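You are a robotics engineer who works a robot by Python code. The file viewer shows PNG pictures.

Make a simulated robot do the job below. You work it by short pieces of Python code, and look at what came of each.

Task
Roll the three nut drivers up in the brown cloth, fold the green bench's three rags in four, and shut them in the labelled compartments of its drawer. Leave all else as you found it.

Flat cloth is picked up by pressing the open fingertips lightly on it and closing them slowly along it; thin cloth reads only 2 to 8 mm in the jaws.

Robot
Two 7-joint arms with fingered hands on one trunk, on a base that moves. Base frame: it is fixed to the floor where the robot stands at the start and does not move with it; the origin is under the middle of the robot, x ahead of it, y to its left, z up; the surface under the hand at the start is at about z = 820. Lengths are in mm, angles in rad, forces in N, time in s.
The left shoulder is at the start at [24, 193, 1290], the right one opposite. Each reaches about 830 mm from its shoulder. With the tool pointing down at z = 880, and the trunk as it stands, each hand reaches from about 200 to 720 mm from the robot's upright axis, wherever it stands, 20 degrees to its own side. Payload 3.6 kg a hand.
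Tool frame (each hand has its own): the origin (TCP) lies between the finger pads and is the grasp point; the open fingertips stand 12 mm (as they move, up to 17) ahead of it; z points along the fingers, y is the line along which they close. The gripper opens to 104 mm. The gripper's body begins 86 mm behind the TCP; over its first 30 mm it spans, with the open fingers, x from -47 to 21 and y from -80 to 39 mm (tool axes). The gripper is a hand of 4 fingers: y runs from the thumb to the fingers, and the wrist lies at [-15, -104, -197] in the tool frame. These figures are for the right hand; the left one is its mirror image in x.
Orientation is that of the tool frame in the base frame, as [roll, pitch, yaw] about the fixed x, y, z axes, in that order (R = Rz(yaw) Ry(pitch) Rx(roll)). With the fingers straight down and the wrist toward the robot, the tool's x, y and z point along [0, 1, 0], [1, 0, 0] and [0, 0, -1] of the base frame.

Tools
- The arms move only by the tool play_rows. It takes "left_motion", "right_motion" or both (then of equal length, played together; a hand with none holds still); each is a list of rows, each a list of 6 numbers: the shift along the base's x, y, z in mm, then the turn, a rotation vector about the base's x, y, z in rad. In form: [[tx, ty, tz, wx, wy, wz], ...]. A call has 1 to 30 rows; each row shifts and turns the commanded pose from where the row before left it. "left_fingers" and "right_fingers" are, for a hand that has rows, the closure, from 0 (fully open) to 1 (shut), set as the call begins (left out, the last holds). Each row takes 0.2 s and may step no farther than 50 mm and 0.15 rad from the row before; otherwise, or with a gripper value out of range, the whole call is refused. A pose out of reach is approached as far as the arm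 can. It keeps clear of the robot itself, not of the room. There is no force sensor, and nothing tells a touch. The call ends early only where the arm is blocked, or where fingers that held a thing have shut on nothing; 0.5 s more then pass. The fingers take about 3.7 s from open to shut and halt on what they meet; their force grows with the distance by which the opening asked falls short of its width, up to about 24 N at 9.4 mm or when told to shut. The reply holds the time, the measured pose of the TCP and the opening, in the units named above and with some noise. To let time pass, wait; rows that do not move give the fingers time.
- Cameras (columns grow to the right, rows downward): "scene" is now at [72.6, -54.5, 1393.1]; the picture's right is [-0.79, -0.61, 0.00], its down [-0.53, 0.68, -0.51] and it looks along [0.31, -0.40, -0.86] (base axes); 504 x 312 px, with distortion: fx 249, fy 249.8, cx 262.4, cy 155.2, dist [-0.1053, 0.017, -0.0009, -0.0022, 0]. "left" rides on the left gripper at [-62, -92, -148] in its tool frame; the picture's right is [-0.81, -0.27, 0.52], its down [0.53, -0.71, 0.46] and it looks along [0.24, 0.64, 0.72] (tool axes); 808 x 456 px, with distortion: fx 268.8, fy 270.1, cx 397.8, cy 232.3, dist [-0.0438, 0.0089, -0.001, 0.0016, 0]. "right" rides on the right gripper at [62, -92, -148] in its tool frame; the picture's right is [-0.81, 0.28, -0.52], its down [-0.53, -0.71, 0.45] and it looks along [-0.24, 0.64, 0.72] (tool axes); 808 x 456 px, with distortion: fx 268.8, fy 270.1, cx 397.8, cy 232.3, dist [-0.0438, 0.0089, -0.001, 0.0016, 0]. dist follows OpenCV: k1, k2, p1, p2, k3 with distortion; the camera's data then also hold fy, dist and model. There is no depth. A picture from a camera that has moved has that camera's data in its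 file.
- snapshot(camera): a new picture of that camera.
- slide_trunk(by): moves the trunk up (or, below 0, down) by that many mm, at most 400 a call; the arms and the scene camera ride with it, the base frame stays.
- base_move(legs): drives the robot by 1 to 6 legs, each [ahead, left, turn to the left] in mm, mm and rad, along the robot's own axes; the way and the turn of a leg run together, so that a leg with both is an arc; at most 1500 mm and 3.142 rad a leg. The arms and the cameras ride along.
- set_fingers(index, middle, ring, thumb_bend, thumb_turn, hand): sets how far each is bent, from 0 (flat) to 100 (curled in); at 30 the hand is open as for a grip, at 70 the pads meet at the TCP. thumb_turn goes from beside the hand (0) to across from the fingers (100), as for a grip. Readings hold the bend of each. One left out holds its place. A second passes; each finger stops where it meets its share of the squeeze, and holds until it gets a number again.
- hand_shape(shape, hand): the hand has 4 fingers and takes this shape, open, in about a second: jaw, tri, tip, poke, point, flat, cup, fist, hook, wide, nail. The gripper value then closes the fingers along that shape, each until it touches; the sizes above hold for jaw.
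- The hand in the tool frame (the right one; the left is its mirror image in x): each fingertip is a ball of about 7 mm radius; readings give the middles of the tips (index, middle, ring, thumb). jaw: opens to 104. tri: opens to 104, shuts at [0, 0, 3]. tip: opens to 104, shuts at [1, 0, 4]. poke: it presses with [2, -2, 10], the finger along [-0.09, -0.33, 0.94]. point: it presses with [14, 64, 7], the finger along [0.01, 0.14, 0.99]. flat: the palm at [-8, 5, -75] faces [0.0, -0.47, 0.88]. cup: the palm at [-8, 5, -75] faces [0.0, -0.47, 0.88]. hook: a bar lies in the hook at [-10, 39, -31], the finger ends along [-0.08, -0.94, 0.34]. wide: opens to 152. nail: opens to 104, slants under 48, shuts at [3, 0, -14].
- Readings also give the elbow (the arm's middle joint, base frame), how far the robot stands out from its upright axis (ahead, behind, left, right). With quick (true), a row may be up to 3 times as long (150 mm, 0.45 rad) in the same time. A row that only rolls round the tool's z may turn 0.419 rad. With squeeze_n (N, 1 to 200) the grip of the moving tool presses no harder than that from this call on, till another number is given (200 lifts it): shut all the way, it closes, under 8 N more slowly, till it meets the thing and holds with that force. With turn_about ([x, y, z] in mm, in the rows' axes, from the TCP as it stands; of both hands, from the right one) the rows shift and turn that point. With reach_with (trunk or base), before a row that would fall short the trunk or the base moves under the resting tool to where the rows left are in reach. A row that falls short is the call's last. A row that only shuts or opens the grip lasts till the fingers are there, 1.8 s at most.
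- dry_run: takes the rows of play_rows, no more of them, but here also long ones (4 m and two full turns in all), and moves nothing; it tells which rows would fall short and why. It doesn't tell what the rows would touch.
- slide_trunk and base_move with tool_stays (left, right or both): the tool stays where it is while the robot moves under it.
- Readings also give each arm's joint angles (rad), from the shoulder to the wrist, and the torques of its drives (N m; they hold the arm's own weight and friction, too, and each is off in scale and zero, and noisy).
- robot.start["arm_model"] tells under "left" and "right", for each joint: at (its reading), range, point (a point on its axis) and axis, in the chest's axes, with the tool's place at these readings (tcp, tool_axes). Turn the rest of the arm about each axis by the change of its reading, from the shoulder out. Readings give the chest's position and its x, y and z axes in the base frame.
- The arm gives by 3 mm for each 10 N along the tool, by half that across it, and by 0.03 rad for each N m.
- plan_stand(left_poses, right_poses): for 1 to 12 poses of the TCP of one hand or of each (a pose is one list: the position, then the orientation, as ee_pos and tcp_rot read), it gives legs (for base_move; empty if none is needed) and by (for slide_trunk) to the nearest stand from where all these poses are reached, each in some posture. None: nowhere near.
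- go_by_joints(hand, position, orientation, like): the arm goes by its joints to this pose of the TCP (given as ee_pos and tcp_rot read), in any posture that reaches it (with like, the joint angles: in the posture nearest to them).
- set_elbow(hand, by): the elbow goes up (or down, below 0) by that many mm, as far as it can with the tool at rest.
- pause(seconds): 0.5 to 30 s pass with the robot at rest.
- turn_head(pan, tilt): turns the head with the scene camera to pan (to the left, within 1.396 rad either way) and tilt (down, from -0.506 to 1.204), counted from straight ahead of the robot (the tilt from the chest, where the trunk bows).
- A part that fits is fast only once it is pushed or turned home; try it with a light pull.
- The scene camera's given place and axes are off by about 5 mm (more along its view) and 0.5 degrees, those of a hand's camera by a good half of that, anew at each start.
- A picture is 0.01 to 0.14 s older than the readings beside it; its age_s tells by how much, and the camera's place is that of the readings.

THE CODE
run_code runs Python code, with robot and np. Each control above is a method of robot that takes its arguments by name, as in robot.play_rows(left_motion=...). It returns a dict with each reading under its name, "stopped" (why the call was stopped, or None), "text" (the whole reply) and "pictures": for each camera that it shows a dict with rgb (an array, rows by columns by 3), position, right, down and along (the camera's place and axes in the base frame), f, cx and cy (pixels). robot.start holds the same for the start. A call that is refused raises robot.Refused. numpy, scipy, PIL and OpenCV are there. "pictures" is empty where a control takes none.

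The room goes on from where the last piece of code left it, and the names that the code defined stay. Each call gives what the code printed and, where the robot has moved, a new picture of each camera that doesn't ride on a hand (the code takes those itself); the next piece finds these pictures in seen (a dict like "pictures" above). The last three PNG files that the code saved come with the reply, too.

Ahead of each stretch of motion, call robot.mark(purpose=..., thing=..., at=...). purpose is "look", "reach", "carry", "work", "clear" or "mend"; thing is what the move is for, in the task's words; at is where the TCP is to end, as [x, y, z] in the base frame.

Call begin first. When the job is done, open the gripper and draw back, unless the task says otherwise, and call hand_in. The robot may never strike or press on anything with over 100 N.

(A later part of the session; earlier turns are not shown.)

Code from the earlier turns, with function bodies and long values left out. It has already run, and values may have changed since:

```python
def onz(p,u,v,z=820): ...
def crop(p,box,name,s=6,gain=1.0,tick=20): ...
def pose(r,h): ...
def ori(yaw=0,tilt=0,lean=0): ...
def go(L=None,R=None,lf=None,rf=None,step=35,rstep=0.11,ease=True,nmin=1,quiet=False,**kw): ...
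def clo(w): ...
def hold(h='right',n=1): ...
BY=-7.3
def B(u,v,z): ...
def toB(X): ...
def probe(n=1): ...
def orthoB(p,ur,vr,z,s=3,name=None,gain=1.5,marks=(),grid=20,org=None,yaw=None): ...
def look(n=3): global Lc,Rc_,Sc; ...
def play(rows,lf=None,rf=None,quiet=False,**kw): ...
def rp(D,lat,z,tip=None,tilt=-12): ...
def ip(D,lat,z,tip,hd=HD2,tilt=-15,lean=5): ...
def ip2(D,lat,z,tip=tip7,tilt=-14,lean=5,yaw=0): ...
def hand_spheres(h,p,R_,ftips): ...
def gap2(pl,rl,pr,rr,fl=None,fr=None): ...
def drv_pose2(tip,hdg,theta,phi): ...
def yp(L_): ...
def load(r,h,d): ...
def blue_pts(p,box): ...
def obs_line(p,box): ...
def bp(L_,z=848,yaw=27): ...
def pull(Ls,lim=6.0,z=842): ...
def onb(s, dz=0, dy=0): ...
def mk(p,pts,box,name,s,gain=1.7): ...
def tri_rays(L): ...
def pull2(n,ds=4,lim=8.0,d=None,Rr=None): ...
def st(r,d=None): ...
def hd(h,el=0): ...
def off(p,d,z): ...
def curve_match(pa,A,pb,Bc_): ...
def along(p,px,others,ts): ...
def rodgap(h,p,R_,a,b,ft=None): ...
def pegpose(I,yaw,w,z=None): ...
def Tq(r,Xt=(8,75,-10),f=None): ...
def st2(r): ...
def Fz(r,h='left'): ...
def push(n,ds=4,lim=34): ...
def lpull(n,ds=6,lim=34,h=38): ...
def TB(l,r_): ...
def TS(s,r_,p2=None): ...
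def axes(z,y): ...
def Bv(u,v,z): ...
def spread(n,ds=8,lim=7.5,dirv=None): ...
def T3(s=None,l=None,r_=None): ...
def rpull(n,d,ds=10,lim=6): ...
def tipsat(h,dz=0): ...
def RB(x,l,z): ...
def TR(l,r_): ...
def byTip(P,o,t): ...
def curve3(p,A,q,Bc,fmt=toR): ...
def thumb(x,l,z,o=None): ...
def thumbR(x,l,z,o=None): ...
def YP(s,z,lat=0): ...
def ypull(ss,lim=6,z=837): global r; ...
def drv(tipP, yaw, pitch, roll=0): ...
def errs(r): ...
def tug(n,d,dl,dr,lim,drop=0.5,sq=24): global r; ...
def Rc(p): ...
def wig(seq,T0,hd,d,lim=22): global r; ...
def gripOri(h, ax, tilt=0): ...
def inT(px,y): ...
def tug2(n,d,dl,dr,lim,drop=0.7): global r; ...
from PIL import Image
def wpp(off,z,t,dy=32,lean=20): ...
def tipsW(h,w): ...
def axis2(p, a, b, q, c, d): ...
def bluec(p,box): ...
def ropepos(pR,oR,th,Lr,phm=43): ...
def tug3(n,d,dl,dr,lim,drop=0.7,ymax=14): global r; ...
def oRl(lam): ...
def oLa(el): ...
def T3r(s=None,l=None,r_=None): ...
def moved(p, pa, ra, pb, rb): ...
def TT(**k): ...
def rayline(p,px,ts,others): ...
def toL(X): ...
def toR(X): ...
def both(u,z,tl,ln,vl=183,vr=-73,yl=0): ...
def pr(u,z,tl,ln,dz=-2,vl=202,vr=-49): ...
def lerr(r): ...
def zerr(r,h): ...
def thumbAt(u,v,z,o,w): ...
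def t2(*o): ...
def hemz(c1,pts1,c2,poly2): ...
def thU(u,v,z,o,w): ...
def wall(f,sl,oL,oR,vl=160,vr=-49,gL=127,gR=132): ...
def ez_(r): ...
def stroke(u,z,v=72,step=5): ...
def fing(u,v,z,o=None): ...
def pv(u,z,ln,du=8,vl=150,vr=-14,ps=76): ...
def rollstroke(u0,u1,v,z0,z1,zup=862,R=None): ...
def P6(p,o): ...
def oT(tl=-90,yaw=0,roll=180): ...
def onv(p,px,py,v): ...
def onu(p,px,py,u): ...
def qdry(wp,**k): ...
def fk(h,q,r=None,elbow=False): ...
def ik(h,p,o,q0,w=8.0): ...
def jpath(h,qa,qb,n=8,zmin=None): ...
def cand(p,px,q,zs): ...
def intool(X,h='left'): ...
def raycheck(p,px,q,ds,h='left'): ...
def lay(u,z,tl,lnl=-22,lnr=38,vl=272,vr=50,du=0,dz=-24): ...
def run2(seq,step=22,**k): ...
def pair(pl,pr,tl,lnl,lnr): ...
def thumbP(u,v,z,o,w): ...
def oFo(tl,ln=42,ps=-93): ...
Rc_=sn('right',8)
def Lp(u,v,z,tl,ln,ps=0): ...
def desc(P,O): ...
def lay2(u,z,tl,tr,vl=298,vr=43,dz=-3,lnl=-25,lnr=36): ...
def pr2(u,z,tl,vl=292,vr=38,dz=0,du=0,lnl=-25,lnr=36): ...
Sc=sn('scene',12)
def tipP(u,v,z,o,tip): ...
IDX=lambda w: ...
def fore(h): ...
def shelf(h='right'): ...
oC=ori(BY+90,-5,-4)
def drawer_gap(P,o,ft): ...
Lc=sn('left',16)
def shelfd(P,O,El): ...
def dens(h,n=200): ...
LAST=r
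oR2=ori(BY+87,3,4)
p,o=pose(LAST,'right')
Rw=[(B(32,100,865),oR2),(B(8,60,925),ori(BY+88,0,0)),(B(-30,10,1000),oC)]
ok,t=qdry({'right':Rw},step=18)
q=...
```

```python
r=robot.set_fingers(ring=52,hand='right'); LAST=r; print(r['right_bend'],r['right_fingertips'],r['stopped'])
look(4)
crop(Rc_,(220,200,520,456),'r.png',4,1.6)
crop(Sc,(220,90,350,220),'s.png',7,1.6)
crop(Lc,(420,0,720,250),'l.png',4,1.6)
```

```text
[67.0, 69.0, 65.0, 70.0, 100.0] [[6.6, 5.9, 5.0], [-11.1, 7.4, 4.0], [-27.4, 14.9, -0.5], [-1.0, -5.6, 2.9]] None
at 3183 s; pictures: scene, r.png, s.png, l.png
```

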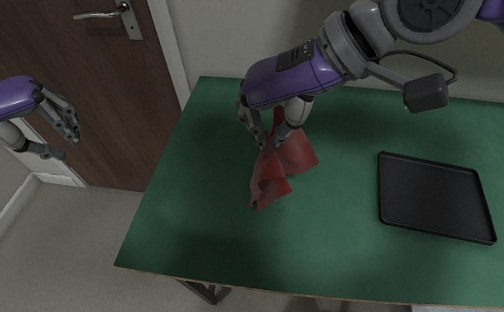

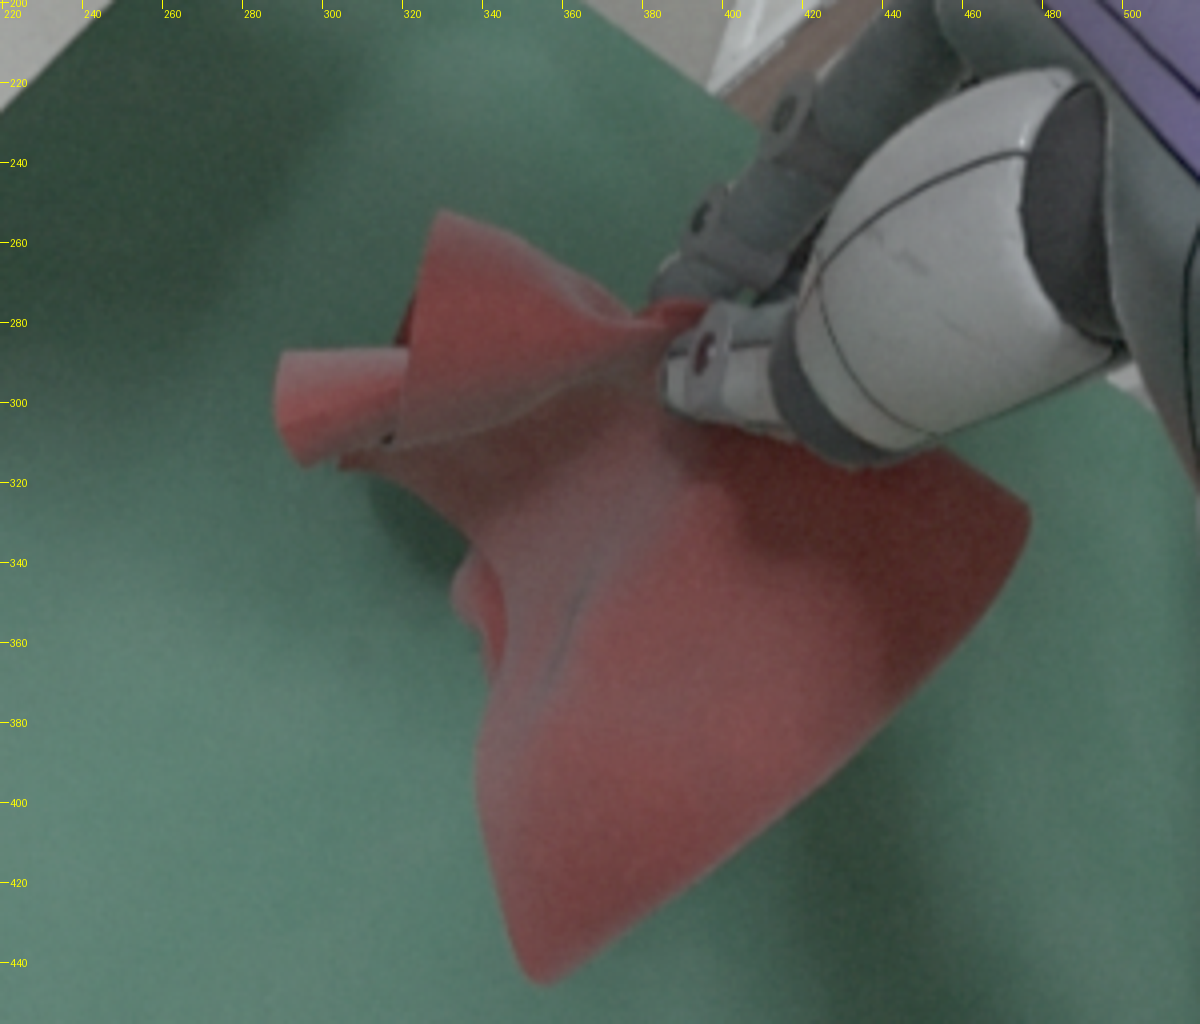

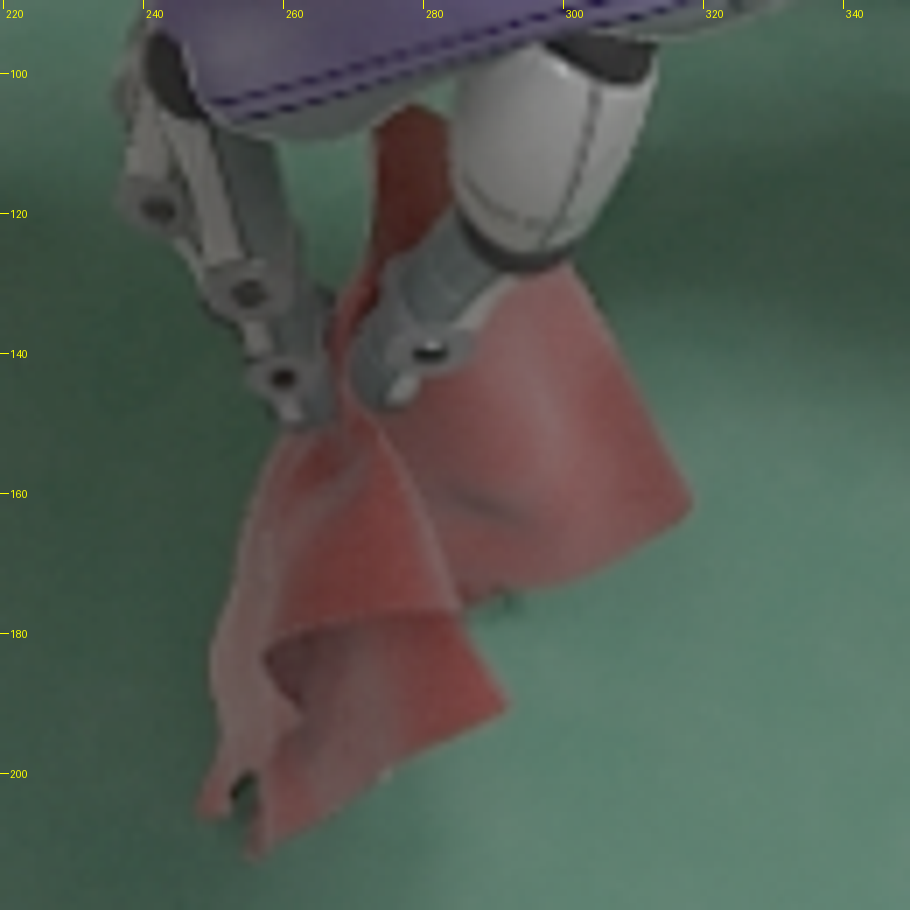

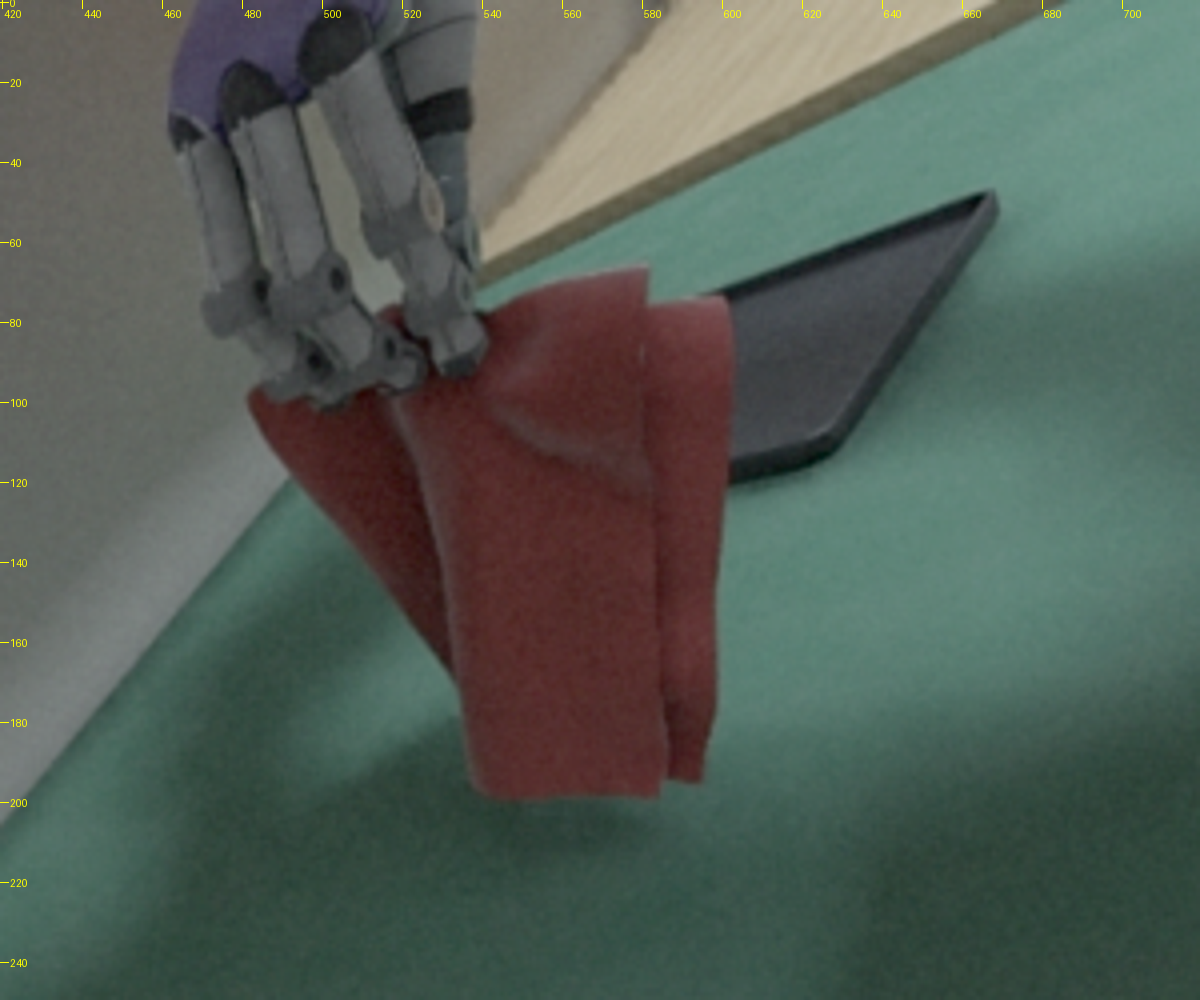

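```python
oC2=ori(BY+92,-10,-2)
Rw=[(B(-50,-150,1025),oC),(B(-80,-400,1025),oC),(B(-170,-460,1012),oC2),(B(-262,-462,985),oC2)]
ok,t=qdry({'right':Rw},step=32); print(ok,t)
q=np.array(LAST['right_joint angles'])
for P,O in Rw:
    q,e=ik('right',P,O,q); _,_,El=fk('right',q,elbow=True); print(round(e,1),shelfd(P,O,El),q.round(2))
if ok:
    robot.mark(purpose='carry',thing='red rag',at=B(-255,-315,723).tolist())
    go(R=Rw,step=32)
    r=robot.turn_head(pan=-1.05,tilt=0.95); LAST=r
    look(4)
    print(LAST['right_joint angles'],LAST['right_bend'])
    Image.fromarray((255*(Rc_['rgb']/255.)**(1/1.4)).astype(np.uint8)).resize((1616,912),Image.BICUBIC).save('r.png')
    Image.fromarray((255*(Sc['rgb']/255.)**(1/1.4)).astype(np.uint8)).resize((1512,936),Image.BICUBIC).save('s.png')
```

```text
True every row is in reach
0.4 117 [ 2.91  1.33 -2.14  2.31 -0.95  0.96  2.5 ]
0.4 142 [ 2.91  1.88 -1.89  1.89 -0.92  1.79  1.98]
0.6 223 [ 2.48  2.1  -1.55  1.81 -0.79  1.95  1.7 ]
0.2 318 [ 2.26  2.4  -1.5   1.95 -0.77  1.95  1.46]
right pos [ 168.9 -437.8  983.7] err [-0.4 -0.2 -1.3] rerr [-0.4  0.3 -0.2] w 0.0 bend [67.0, 69.0, 52.0, 70.0, 100.0] elbow [-81.0, -421.0, 1159.0]
["right joints allow a turn about the tool's z of: [0.524, -2.269]"]
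[1.998, 2.414, -1.466, 1.953, -0.698, 1.805, 1.304] [67.0, 69.0, 52.0, 70.0, 100.0]
at 3192 s; pictures: scene, r.png, s.png
```

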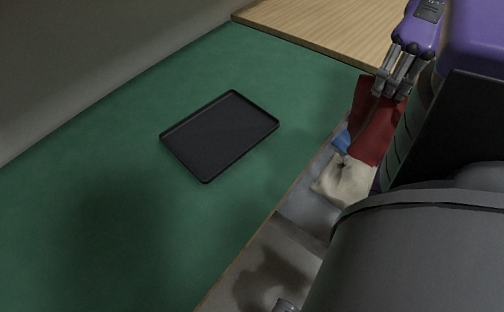

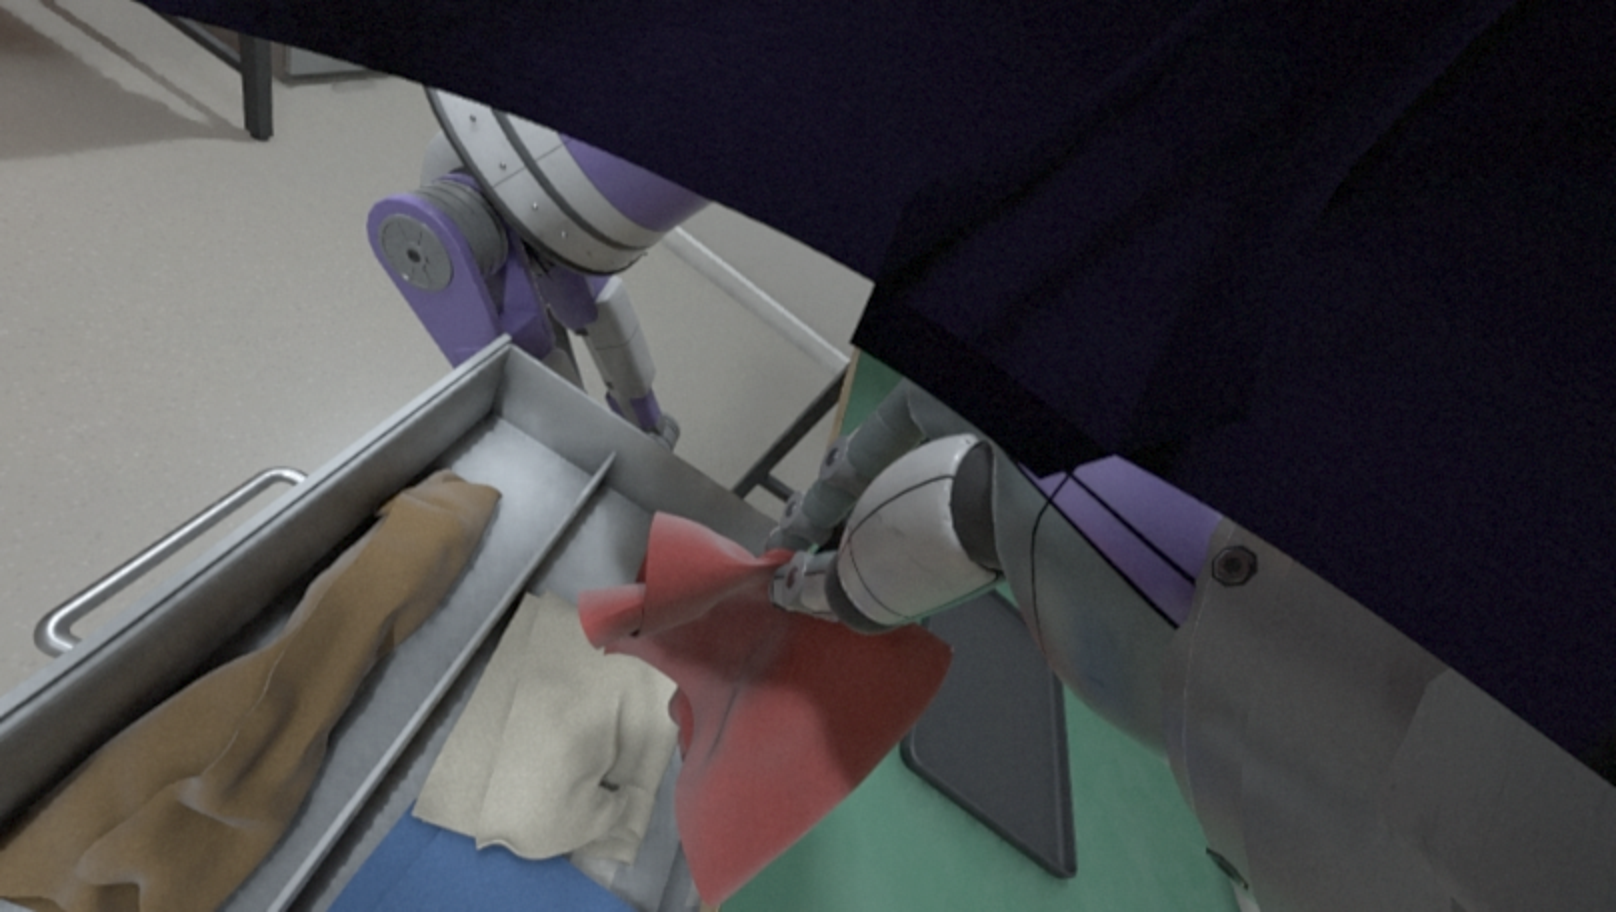

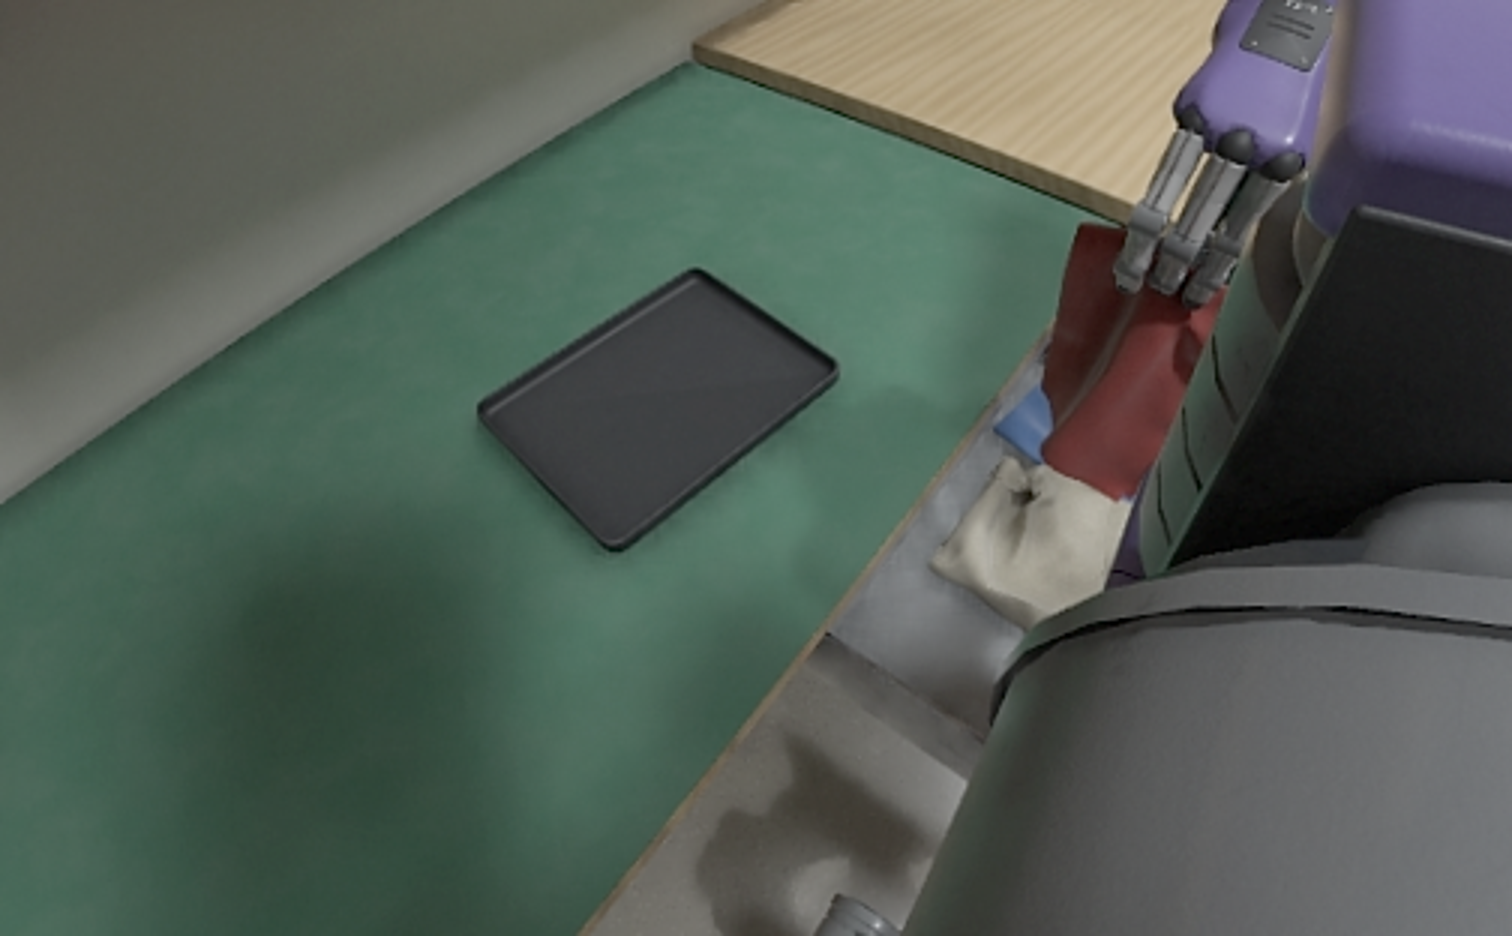

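```python
print('far top',t2((Sc,(360,75)),(Rc_,(476,326))))
print('far bottom'); cand(Rc_,(355,452),Sc,(850,865,880,895))
for px in [(347,152),(373,166),(348,128)]:
    print(px,[toB(onz(Sc,*px,z)).round().tolist() for z in (835,850,865)])
print('beige',[toB(onz(Rc_,*px,712)).round().tolist() for px in [(264,297),(207,407),(316,432),(336,345)]])
print('divider',[toB(onz(Rc_,*px,762)).round().tolist() for px in [(307,228),(137,455)]],'left wall',[toB(onz(Rc_,*px,786)).round().tolist() for px in [(257,172),(385,257)]])
def chk(Rw):
    q=np.array(LAST['right_joint angles'])
    for P,O in Rw:
        q,e=ik('right',P,O,q); print(desc(P,O),round(e,1),q.round(2),drawer_gap(P,O,LAST['right_fingertips']))
    print(qdry({'right':Rw},step=20))
Rw=[(B(-264,-470,930),ori(BY+102,2,0)),(B(-264,-468,868),ori(BY+106,4,0)),(B(-262,-425,835),ori(BY+106,4,0)),(B(-260,-375,795),ori(BY+102,4,0)),(B(-258,-335,755),ori(BY+96,4,2)),(B(-256,-313,724),ori(BY+90,4,3))]
chk(Rw)
```

```text
far top (array([-197., -463.,  988.]), array([1.9, 1.9]))
far bottom
  z 850 [-197. -535.  850.] [354.7 109.7]
  z 865 [-204. -538.  865.] [360.1 105.5]
  z 880 [-211. -540.  880.] [365.8 101.2]
  z 895 [-219. -543.  895.] [371.6  96.7]
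(347, 152) [[-234.0, -427.0, 835.0], [-235.0, -414.0, 850.0], [-237.0, -402.0, 865.0]]
(373, 166) [[-292.0, -428.0, 835.0], [-291.0, -415.0, 850.0], [-291.0, -403.0, 865.0]]
(348, 128) [[-206.0, -489.0, 835.0], [-209.0, -474.0, 850.0], [-212.0, -459.0, 865.0]]
beige [[-338.0, -385.0, 712.0], [-319.0, -527.0, 712.0], [-189.0, -506.0, 712.0], [-208.0, -395.0, 712.0]]
divider [[-346.0, -270.0, 762.0], [-346.0, -581.0, 762.0]] left wall [[-458.0, -252.0, 786.0], [-207.0, -249.0, 786.0]]
(array([-264., -470.,  930.]), array([102.,   2.,   0.])) 0.1 [ 2.    2.39 -1.56  2.08 -0.96  1.71  1.2 ] {'bench': np.float64(118.4), 'div': np.float64(172.0), 'back': np.float64(157.8), 'left': np.float64(219.9), 'front': np.float64(218.9), 'floor': np.float64(917.8)}
(array([-264., -468.,  868.]), array([106.,   4.,   0.])) 0.1 [ 2.02  2.35 -1.76  2.1  -1.12  1.57  1.1 ] {'bench': np.float64(71.8), 'div': np.float64(118.0), 'back': np.float64(109.0), 'left': np.float64(178.8), 'front': np.float64(191.3), 'floor': np.float64(855.6)}
(array([-262., -425.,  835.]), array([106.,   4.,   0.])) 0.1 [ 2.04  2.34 -1.9   2.22 -1.2   1.42  1.2 ] {'bench': np.float64(56.2), 'div': np.float64(94.8), 'back': np.float64(87.5), 'left': np.float64(125.0), 'front': np.float64(183.8), 'floor': np.float64(822.6)}
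(array([-260., -375.,  795.]), array([102.,   4.,   0.])) 0.2 [ 2.07  2.29 -2.1   2.33 -1.34  1.21  1.36] {'bench': np.float64(50.2), 'div': np.float64(76.1), 'back': np.float64(70.5), 'left': np.float64(63.6), 'front': np.float64(180.8), 'floor': np.float64(782.6)}
(array([-258., -335.,  755.]), array([96.,  4.,  2.])) 0.3 [ 2.14  2.19 -2.34  2.35 -1.49  1.01  1.58] {'bench': np.float64(33.4), 'div': np.float64(71.1), 'back': np.float64(60.7), 'left': np.float64(15.2), 'front': np.float64(167.9), 'floor': np.float64(742.8)}
(array([-256., -313.,  724.]), array([90.,  4.,  3.])) 0.4 [ 2.14  2.07 -2.51  2.33 -1.58  0.79  1.74] {'bench': np.float64(20.2), 'div': np.float64(74.6), 'back': np.float64(46.1), 'left': np.float64(-4.2), 'front': np.float64(148.4), 'floor': np.float64(711.9)}
(True, 'every row is in reach')
at 3196 s; pictures: scene
```

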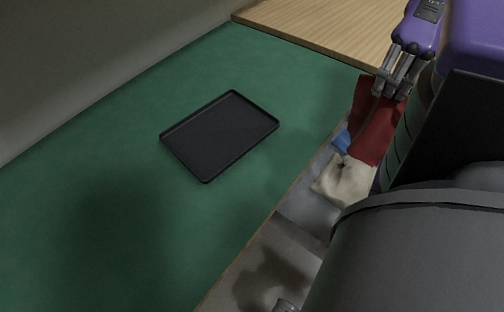

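```python
Rw=[(B(-265,-488,935),ori(BY+102,2,0)),(B(-266,-498,880),ori(BY+108,4,0)),(B(-265,-460,864),ori(BY+108,4,0)),(B(-263,-418,845),ori(BY+106,3,0)),(B(-261,-380,815),ori(BY+103,1,0))]
Rw2=[(B(-258,-346,777),ori(BY+98,-2,2)),(B(-256,-326,745),ori(BY+93,-5,3)),(B(-255,-319,725),ori(BY+90,-6,3))]
chk(Rw+Rw2)
ok,t=qdry({'right':Rw+Rw2},step=18)
if ok:
    go(R=Rw,step=18)
    look(4)
    Image.fromarray((255*(Rc_['rgb']/255.)**(1/1.4)).astype(np.uint8)).resize((1616,912),Image.BICUBIC).save('r.png')
    crop(Sc,(250,80,430,260),'s.png',5,1.5)
```

```text
(array([-265., -488.,  935.]), array([102.,   2.,   0.])) 0.1 [ 1.99  2.38 -1.54  2.01 -0.96  1.75  1.15] {'bench': np.float64(123.2), 'div': np.float64(176.1), 'back': np.float64(162.6), 'left': np.float64(237.1), 'front': np.float64(220.9), 'floor': np.float64(922.8)}
(array([-266., -498.,  880.]), array([108.,   4.,   0.])) 0.1 [ 2.01  2.33 -1.71  1.99 -1.11  1.66  1.01] {'bench': np.float64(81.9), 'div': np.float64(126.7), 'back': np.float64(119.9), 'left': np.float64(210.3), 'front': np.float64(193.4), 'floor': np.float64(867.6)}
(array([-265., -460.,  864.]), array([108.,   4.,   0.])) 0.1 [ 2.02  2.35 -1.78  2.13 -1.14  1.56  1.1 ] {'bench': np.float64(71.5), 'div': np.float64(114.1), 'back': np.float64(108.0), 'left': np.float64(169.5), 'front': np.float64(189.0), 'floor': np.float64(851.6)}
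(array([-263., -418.,  845.]), array([106.,   3.,   0.])) 0.1 [ 2.03  2.35 -1.87  2.24 -1.17  1.44  1.21] {'bench': np.float64(60.1), 'div': np.float64(101.1), 'back': np.float64(94.0), 'left': np.float64(125.0), 'front': np.float64(185.7), 'floor': np.float64(832.7)}
(array([-261., -380.,  815.]), array([103.,   1.,   0.])) 0.1 [ 2.06  2.31 -2.02  2.3  -1.23  1.3   1.3 ] {'bench': np.float64(51.8), 'div': np.float64(83.9), 'back': np.float64(77.0), 'left': np.float64(78.8), 'front': np.float64(181.8), 'floor': np.float64(802.9)}
(array([-258., -346.,  777.]), array([98., -2.,  2.])) 0.1 [ 2.11  2.22 -2.23  2.28 -1.28  1.13  1.4 ] {'bench': np.float64(41.9), 'div': np.float64(74.1), 'back': np.float64(64.7), 'left': np.float64(34.6), 'front': np.float64(179.7), 'floor': np.float64(765.4)}
(array([-256., -326.,  745.]), array([93., -5.,  3.])) 0.1 [ 2.19  2.17 -2.42  2.22 -1.27  1.    1.42] {'bench': np.float64(24.8), 'div': np.float64(74.1), 'back': np.float64(55.0), 'left': np.float64(13.2), 'front': np.float64(156.3), 'floor': np.float64(733.6)}
(array([-255., -319.,  725.]), array([90., -6.,  3.])) 0.3 [ 2.16  2.09 -2.51  2.18 -1.21  0.85  1.37] {'bench': np.float64(19.2), 'div': np.float64(75.6), 'back': np.float64(47.4), 'left': np.float64(8.4), 'front': np.float64(142.5), 'floor': np.float64(713.5)}
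(True, 'every row is in reach')
right pos [ 180.8 -356.4  813.7] err [ 0.1 -0.  -1.3] rerr [-0.2  0.1 -0.1] w 0.0 bend [67.0, 69.0, 52.0, 70.0, 100.0] elbow [-53.0, -445.0, 1141.0]
["right joints allow a turn about the tool's z of: [1.396, -1.396]"]
at 3204 s; pictures: scene, r.png, s.png
```

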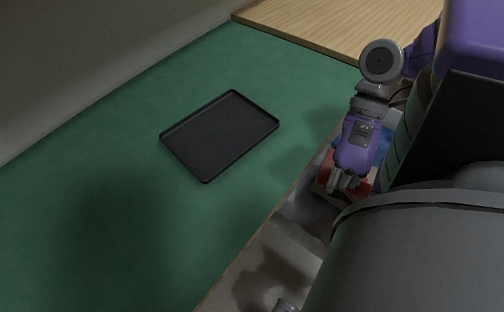

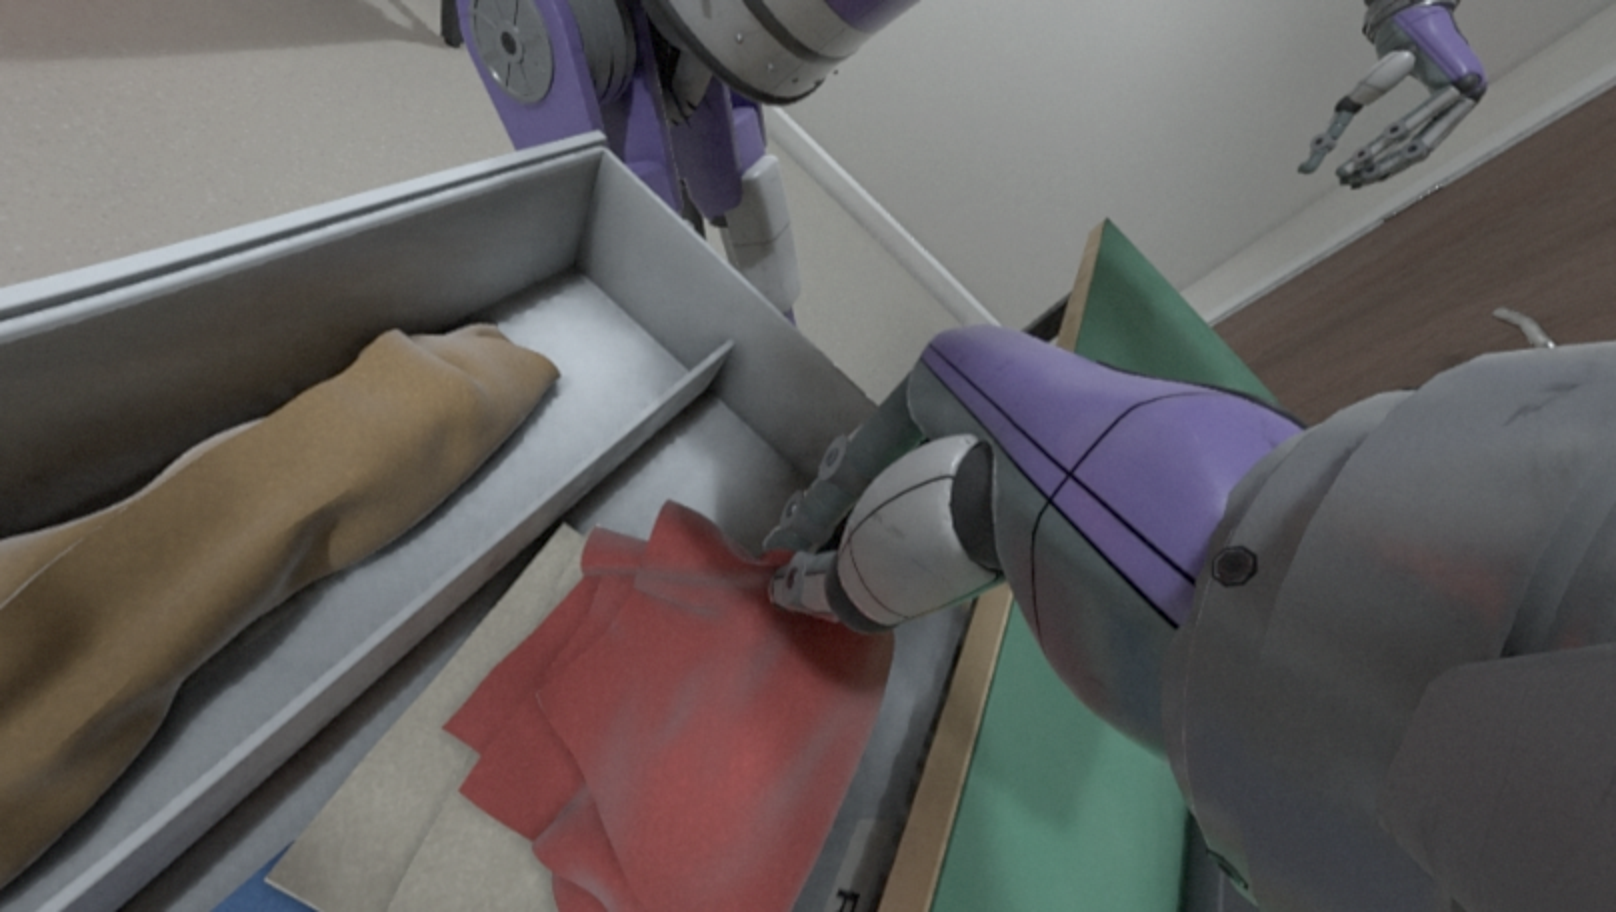

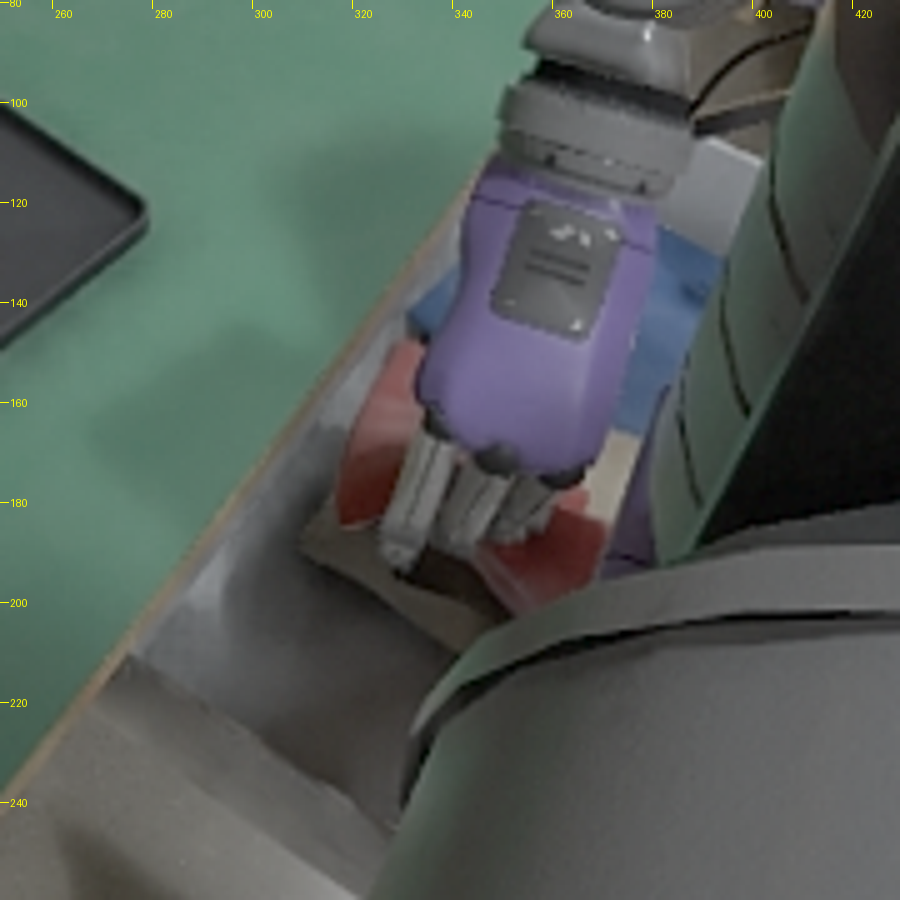

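```python
crop(Rc_,(200,230,480,456),'a.png',4,1.4)
go(R=Rw2,step=14)
look(4)
Image.fromarray((255*(Rc_['rgb']/255.)**(1/1.4)).astype(np.uint8)).resize((1616,912),Image.BICUBIC).save('r.png')
crop(Sc,(250,80,430,260),'s.png',5,1.5)
```

```text
right pos [ 194.8 -297.2  723.9] err [ 0.4 -0.6 -1.1] rerr [-0.3  0.3  0.2] w 0.0 bend [67.0, 69.0, 52.0, 70.0, 100.0] elbow [17.0, -483.0, 1120.0]
["right joints allow a turn about the tool's z of: [1.571, -2.618]"]
at 3207 s; pictures: scene, a.png, r.png, s.png
```

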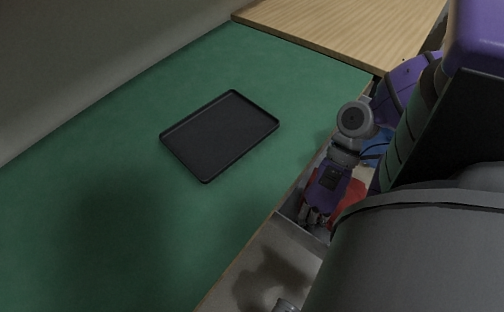

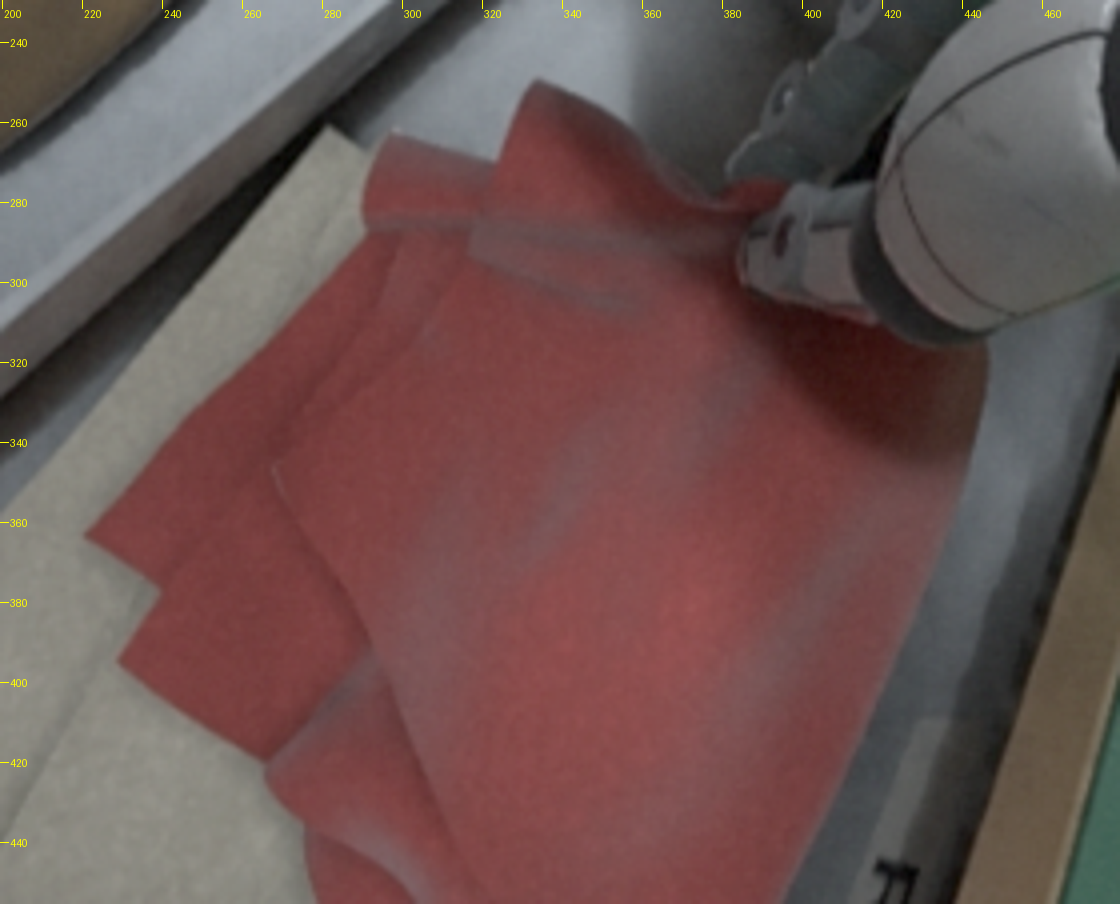

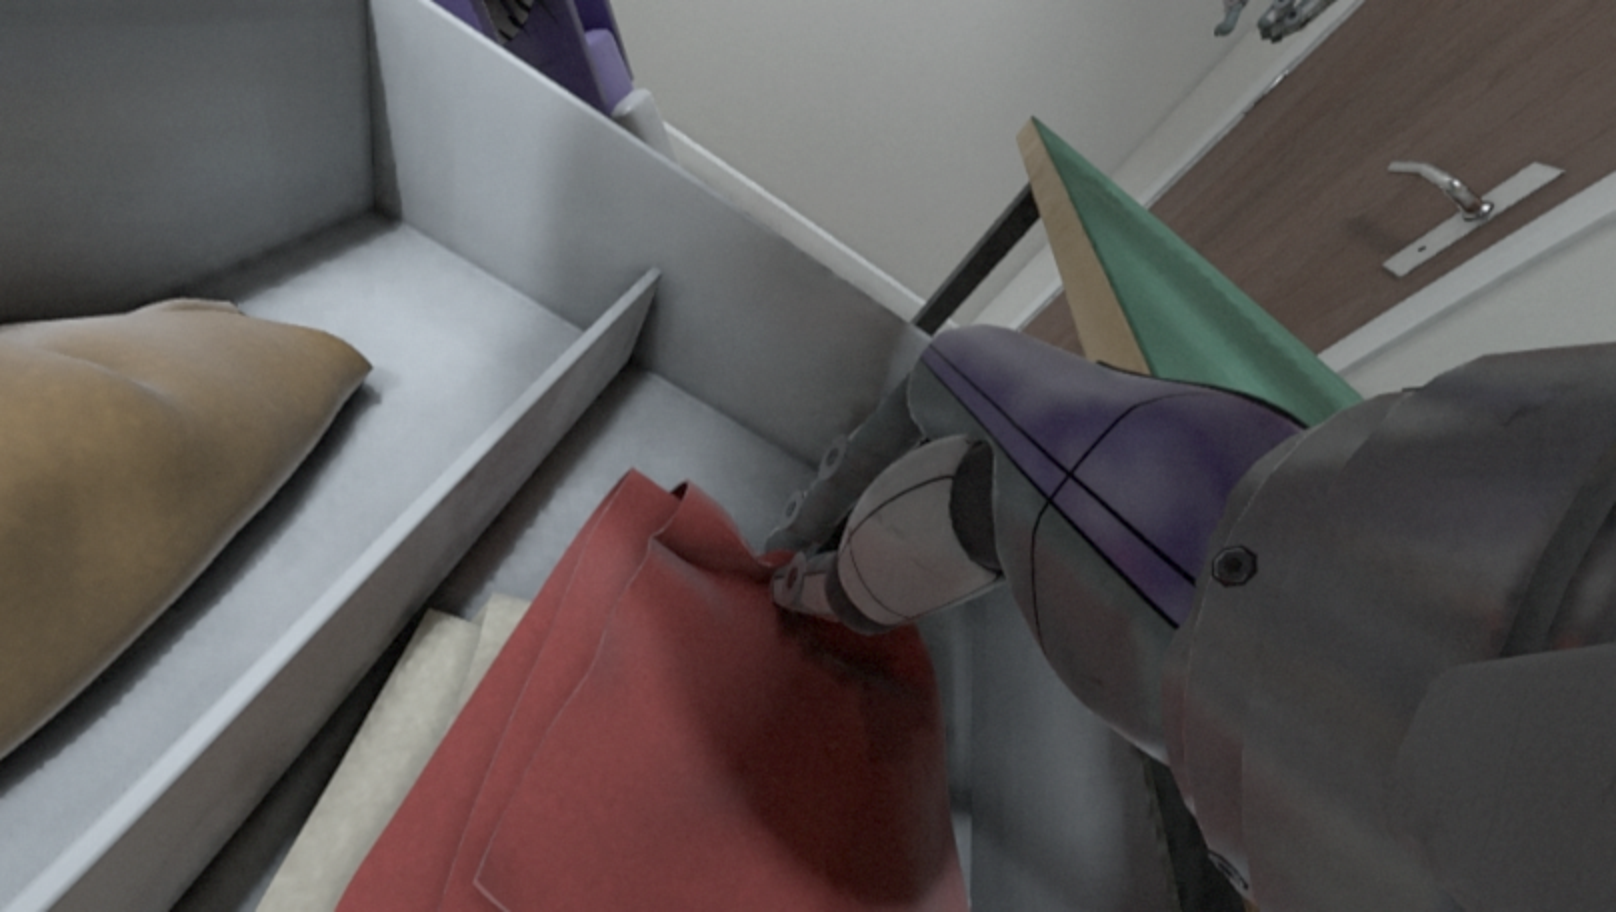

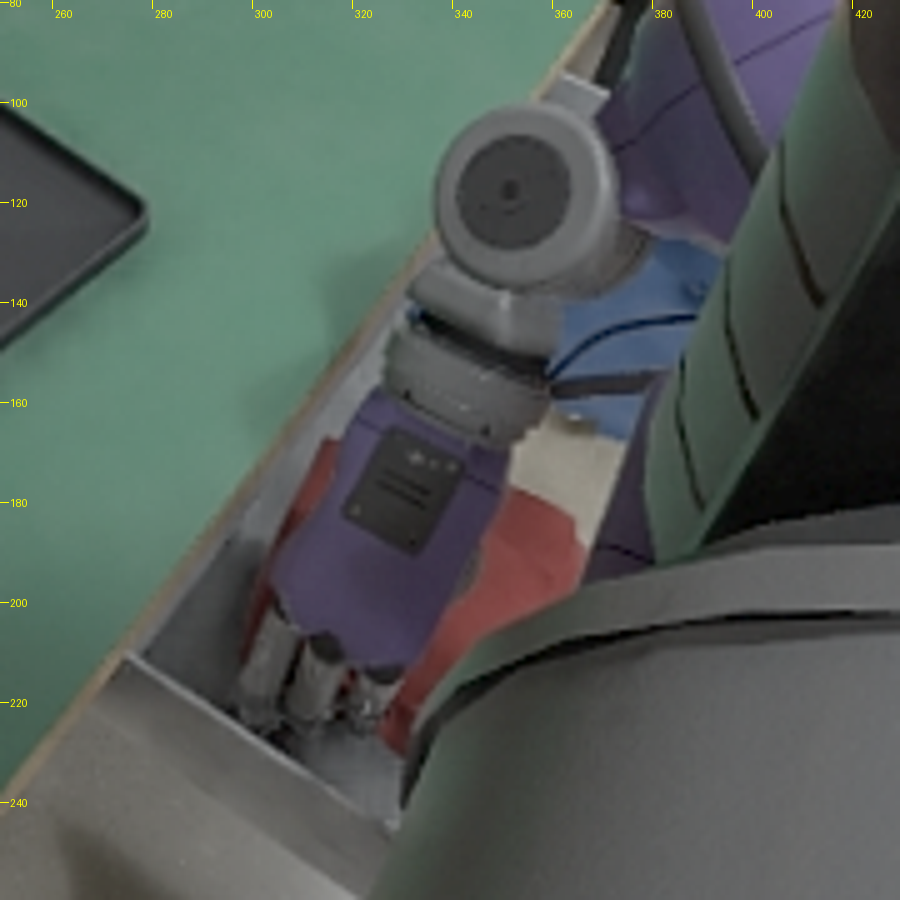

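```python
robot.mark(purpose='clear',thing='red rag',at=B(-255,-450,885).tolist())
play(hold('right',8),rf=clo(42))
Rw=[(B(-255,-319,765),ori(BY+90,-4,3)),(B(-256,-360,830),ori(BY+90,0,6)),(B(-255,-450,885),ori(BY+90,6,14))]
ok,t=qdry({'right':Rw},step=22); print(ok,t)
if not ok:
    Rw=[(B(-255,-322,770),ori(BY+90,-4,3)),(B(-258,-380,830),ori(BY+98,2,2)),(B(-262,-450,880),ori(BY+98,4,2))]
    ok,t=qdry({'right':Rw},step=22); print(ok,t)
if ok: go(R=Rw,step=22)
look(5)
Image.fromarray((255*(Rc_['rgb']/255.)**(1/1.4)).astype(np.uint8)).resize((1616,912),Image.BICUBIC).save('r.png')
try:
    orthoB(Rc_,(-360,-150),(-540,-250),722,4,'o.png')
except Exception as e: print(e)
crop(Sc,(250,80,430,260),'s.png',5,1.5)
print(LAST['right_joint angles'],LAST['right_fingertips'])
print(LAST['trunk travel left (down, up)'],LAST['stands out'],toB(np.array(LAST['chest position'])).round())
# plan the shutting (no motion)
for tl,u in [(-70,-530),(-70,-500),(-70,-440),(-78,-380),(-85,-300),(-85,-200),(-85,-180)]:
    for seed in ([0.0,0.6,0.0,1.8,0.0,0.0,0.0],[-0.5,0.6,0.3,2.0,1.0,0.5,0.3],[0.78,0.82,-0.09,2.13,1.4,-0.97,0.33]):
        q,e=ik('right',B(u,-468,741),oT(tl,0,179.9),seed,w=2.0); print(tl,u,q.round(2),round(e,1),end=' | ')
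    print()
print([ (toB(B(0,0,0)+oT(-85,0,179.9).apply(e))).round(2) for e in np.eye(3)])
```

```text
right pos [ 194.3 -297.   724.1] err [-0.1 -0.4 -0.9] rerr [-0.3  0.3  0.2] w 43.1 bend [54.0, 54.0, 54.0, 53.0, 100.0] elbow [16.0, -483.0, 1120.0]
["right joints allow a turn about the tool's z of: [1.571, -2.618]"]
True every row is in reach
right pos [ 178.  -426.7  883.4] err [ 0.2 -0.1 -1.6] rerr [0.1 0.3 0.2] w 40.9 bend [54.0, 54.0, 54.0, 55.0, 100.0] elbow [-29.0, -454.0, 1193.0]
["right joints allow a turn about the tool's z of: [0.873, -2.269]"]
[1.742, 2.241, -1.618, 2.119, -1.0, 1.429, 1.506] [[5.9, 29.0, 4.2], [-10.7, 27.9, 3.9], [-28.0, 29.0, 0.3], [0.0, -29.7, 3.3]]
[-366.0, 170.0] [460.0, 270.0, 570.0, 600.0] [-373.  -34. 1143.]
-70 -530 [-1.05  1.   -0.75  1.52 -1.83 -1.31 -0.26] 0.1 | -70 -530 [-1.09  0.97 -0.67  1.52  1.27  1.27  2.89] 0.1 | -70 -530 [-0.4   1.12 -1.7   1.52 -1.47 -1.67 -0.29] 0.1 | 
-70 -500 [-1.09  1.07 -0.69  1.64 -1.78 -1.28 -0.3 ] 0.1 | -70 -500 [-1.09  1.07 -0.69  1.64  1.36  1.28  2.84] 0.1 | -70 -500 [-0.43  1.2  -1.6   1.64 -1.49 -1.6  -0.32] 0.1 | 
-70 -440 [-1.09  1.27 -0.69  1.83 -1.61 -1.3  -0.38] 0.0 | -70 -440 [-1.09  1.27 -0.69  1.83  1.53  1.3   2.77] 0.1 | -70 -440 [-0.46  1.36 -1.46  1.83 -1.48 -1.49 -0.37] 0.1 | 
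-78 -380 [-1.09  1.3  -0.58  1.87 -1.61 -1.32 -0.38] 0.1 | -78 -380 [-1.02  0.02  0.67  1.87  2.38 -0.61  1.23] 0.0 | -78 -380 [-0.89 -0.12  0.83  1.87  2.09 -0.77  1.42] 0.0 | 
-85 -300 [-1.09  0.41  0.4   1.93 -2.8  -0.4   0.34] 2.7 | -85 -300 [-0.9   0.09  0.66  1.94  2.35 -0.5   1.3 ] 0.0 | -85 -300 [-0.79 -0.04  0.79  1.94  2.07 -0.65  1.51] 0.1 | 
-85 -200 [-1.09  0.76  0.39  2.06 -1.74 -0.33 -0.48] 0.1 | -85 -200 [-0.89  0.42  0.54  2.06  2.27 -0.13  1.59] 0.0 | -85 -200 [-0.37 -0.13  1.    2.06  1.42 -0.92  2.02] 0.1 | 
-85 -180 [-1.06  0.78  0.4   2.07 -1.59 -0.3  -0.61] 0.1 | -85 -180 [-0.89  0.51  0.51  2.07  2.3  -0.04  1.62] 0.0 | -85 -180 [-0.27 -0.15  1.04  2.07  1.32 -1.    2.06] 0.1 | 
[array([ 0., -1.,  0.]), array([-0.09, -0.  , -1.  ]), array([ 1.  ,  0.  , -0.09])]
at 3212 s; pictures: scene, r.png, o.png, s.png
```

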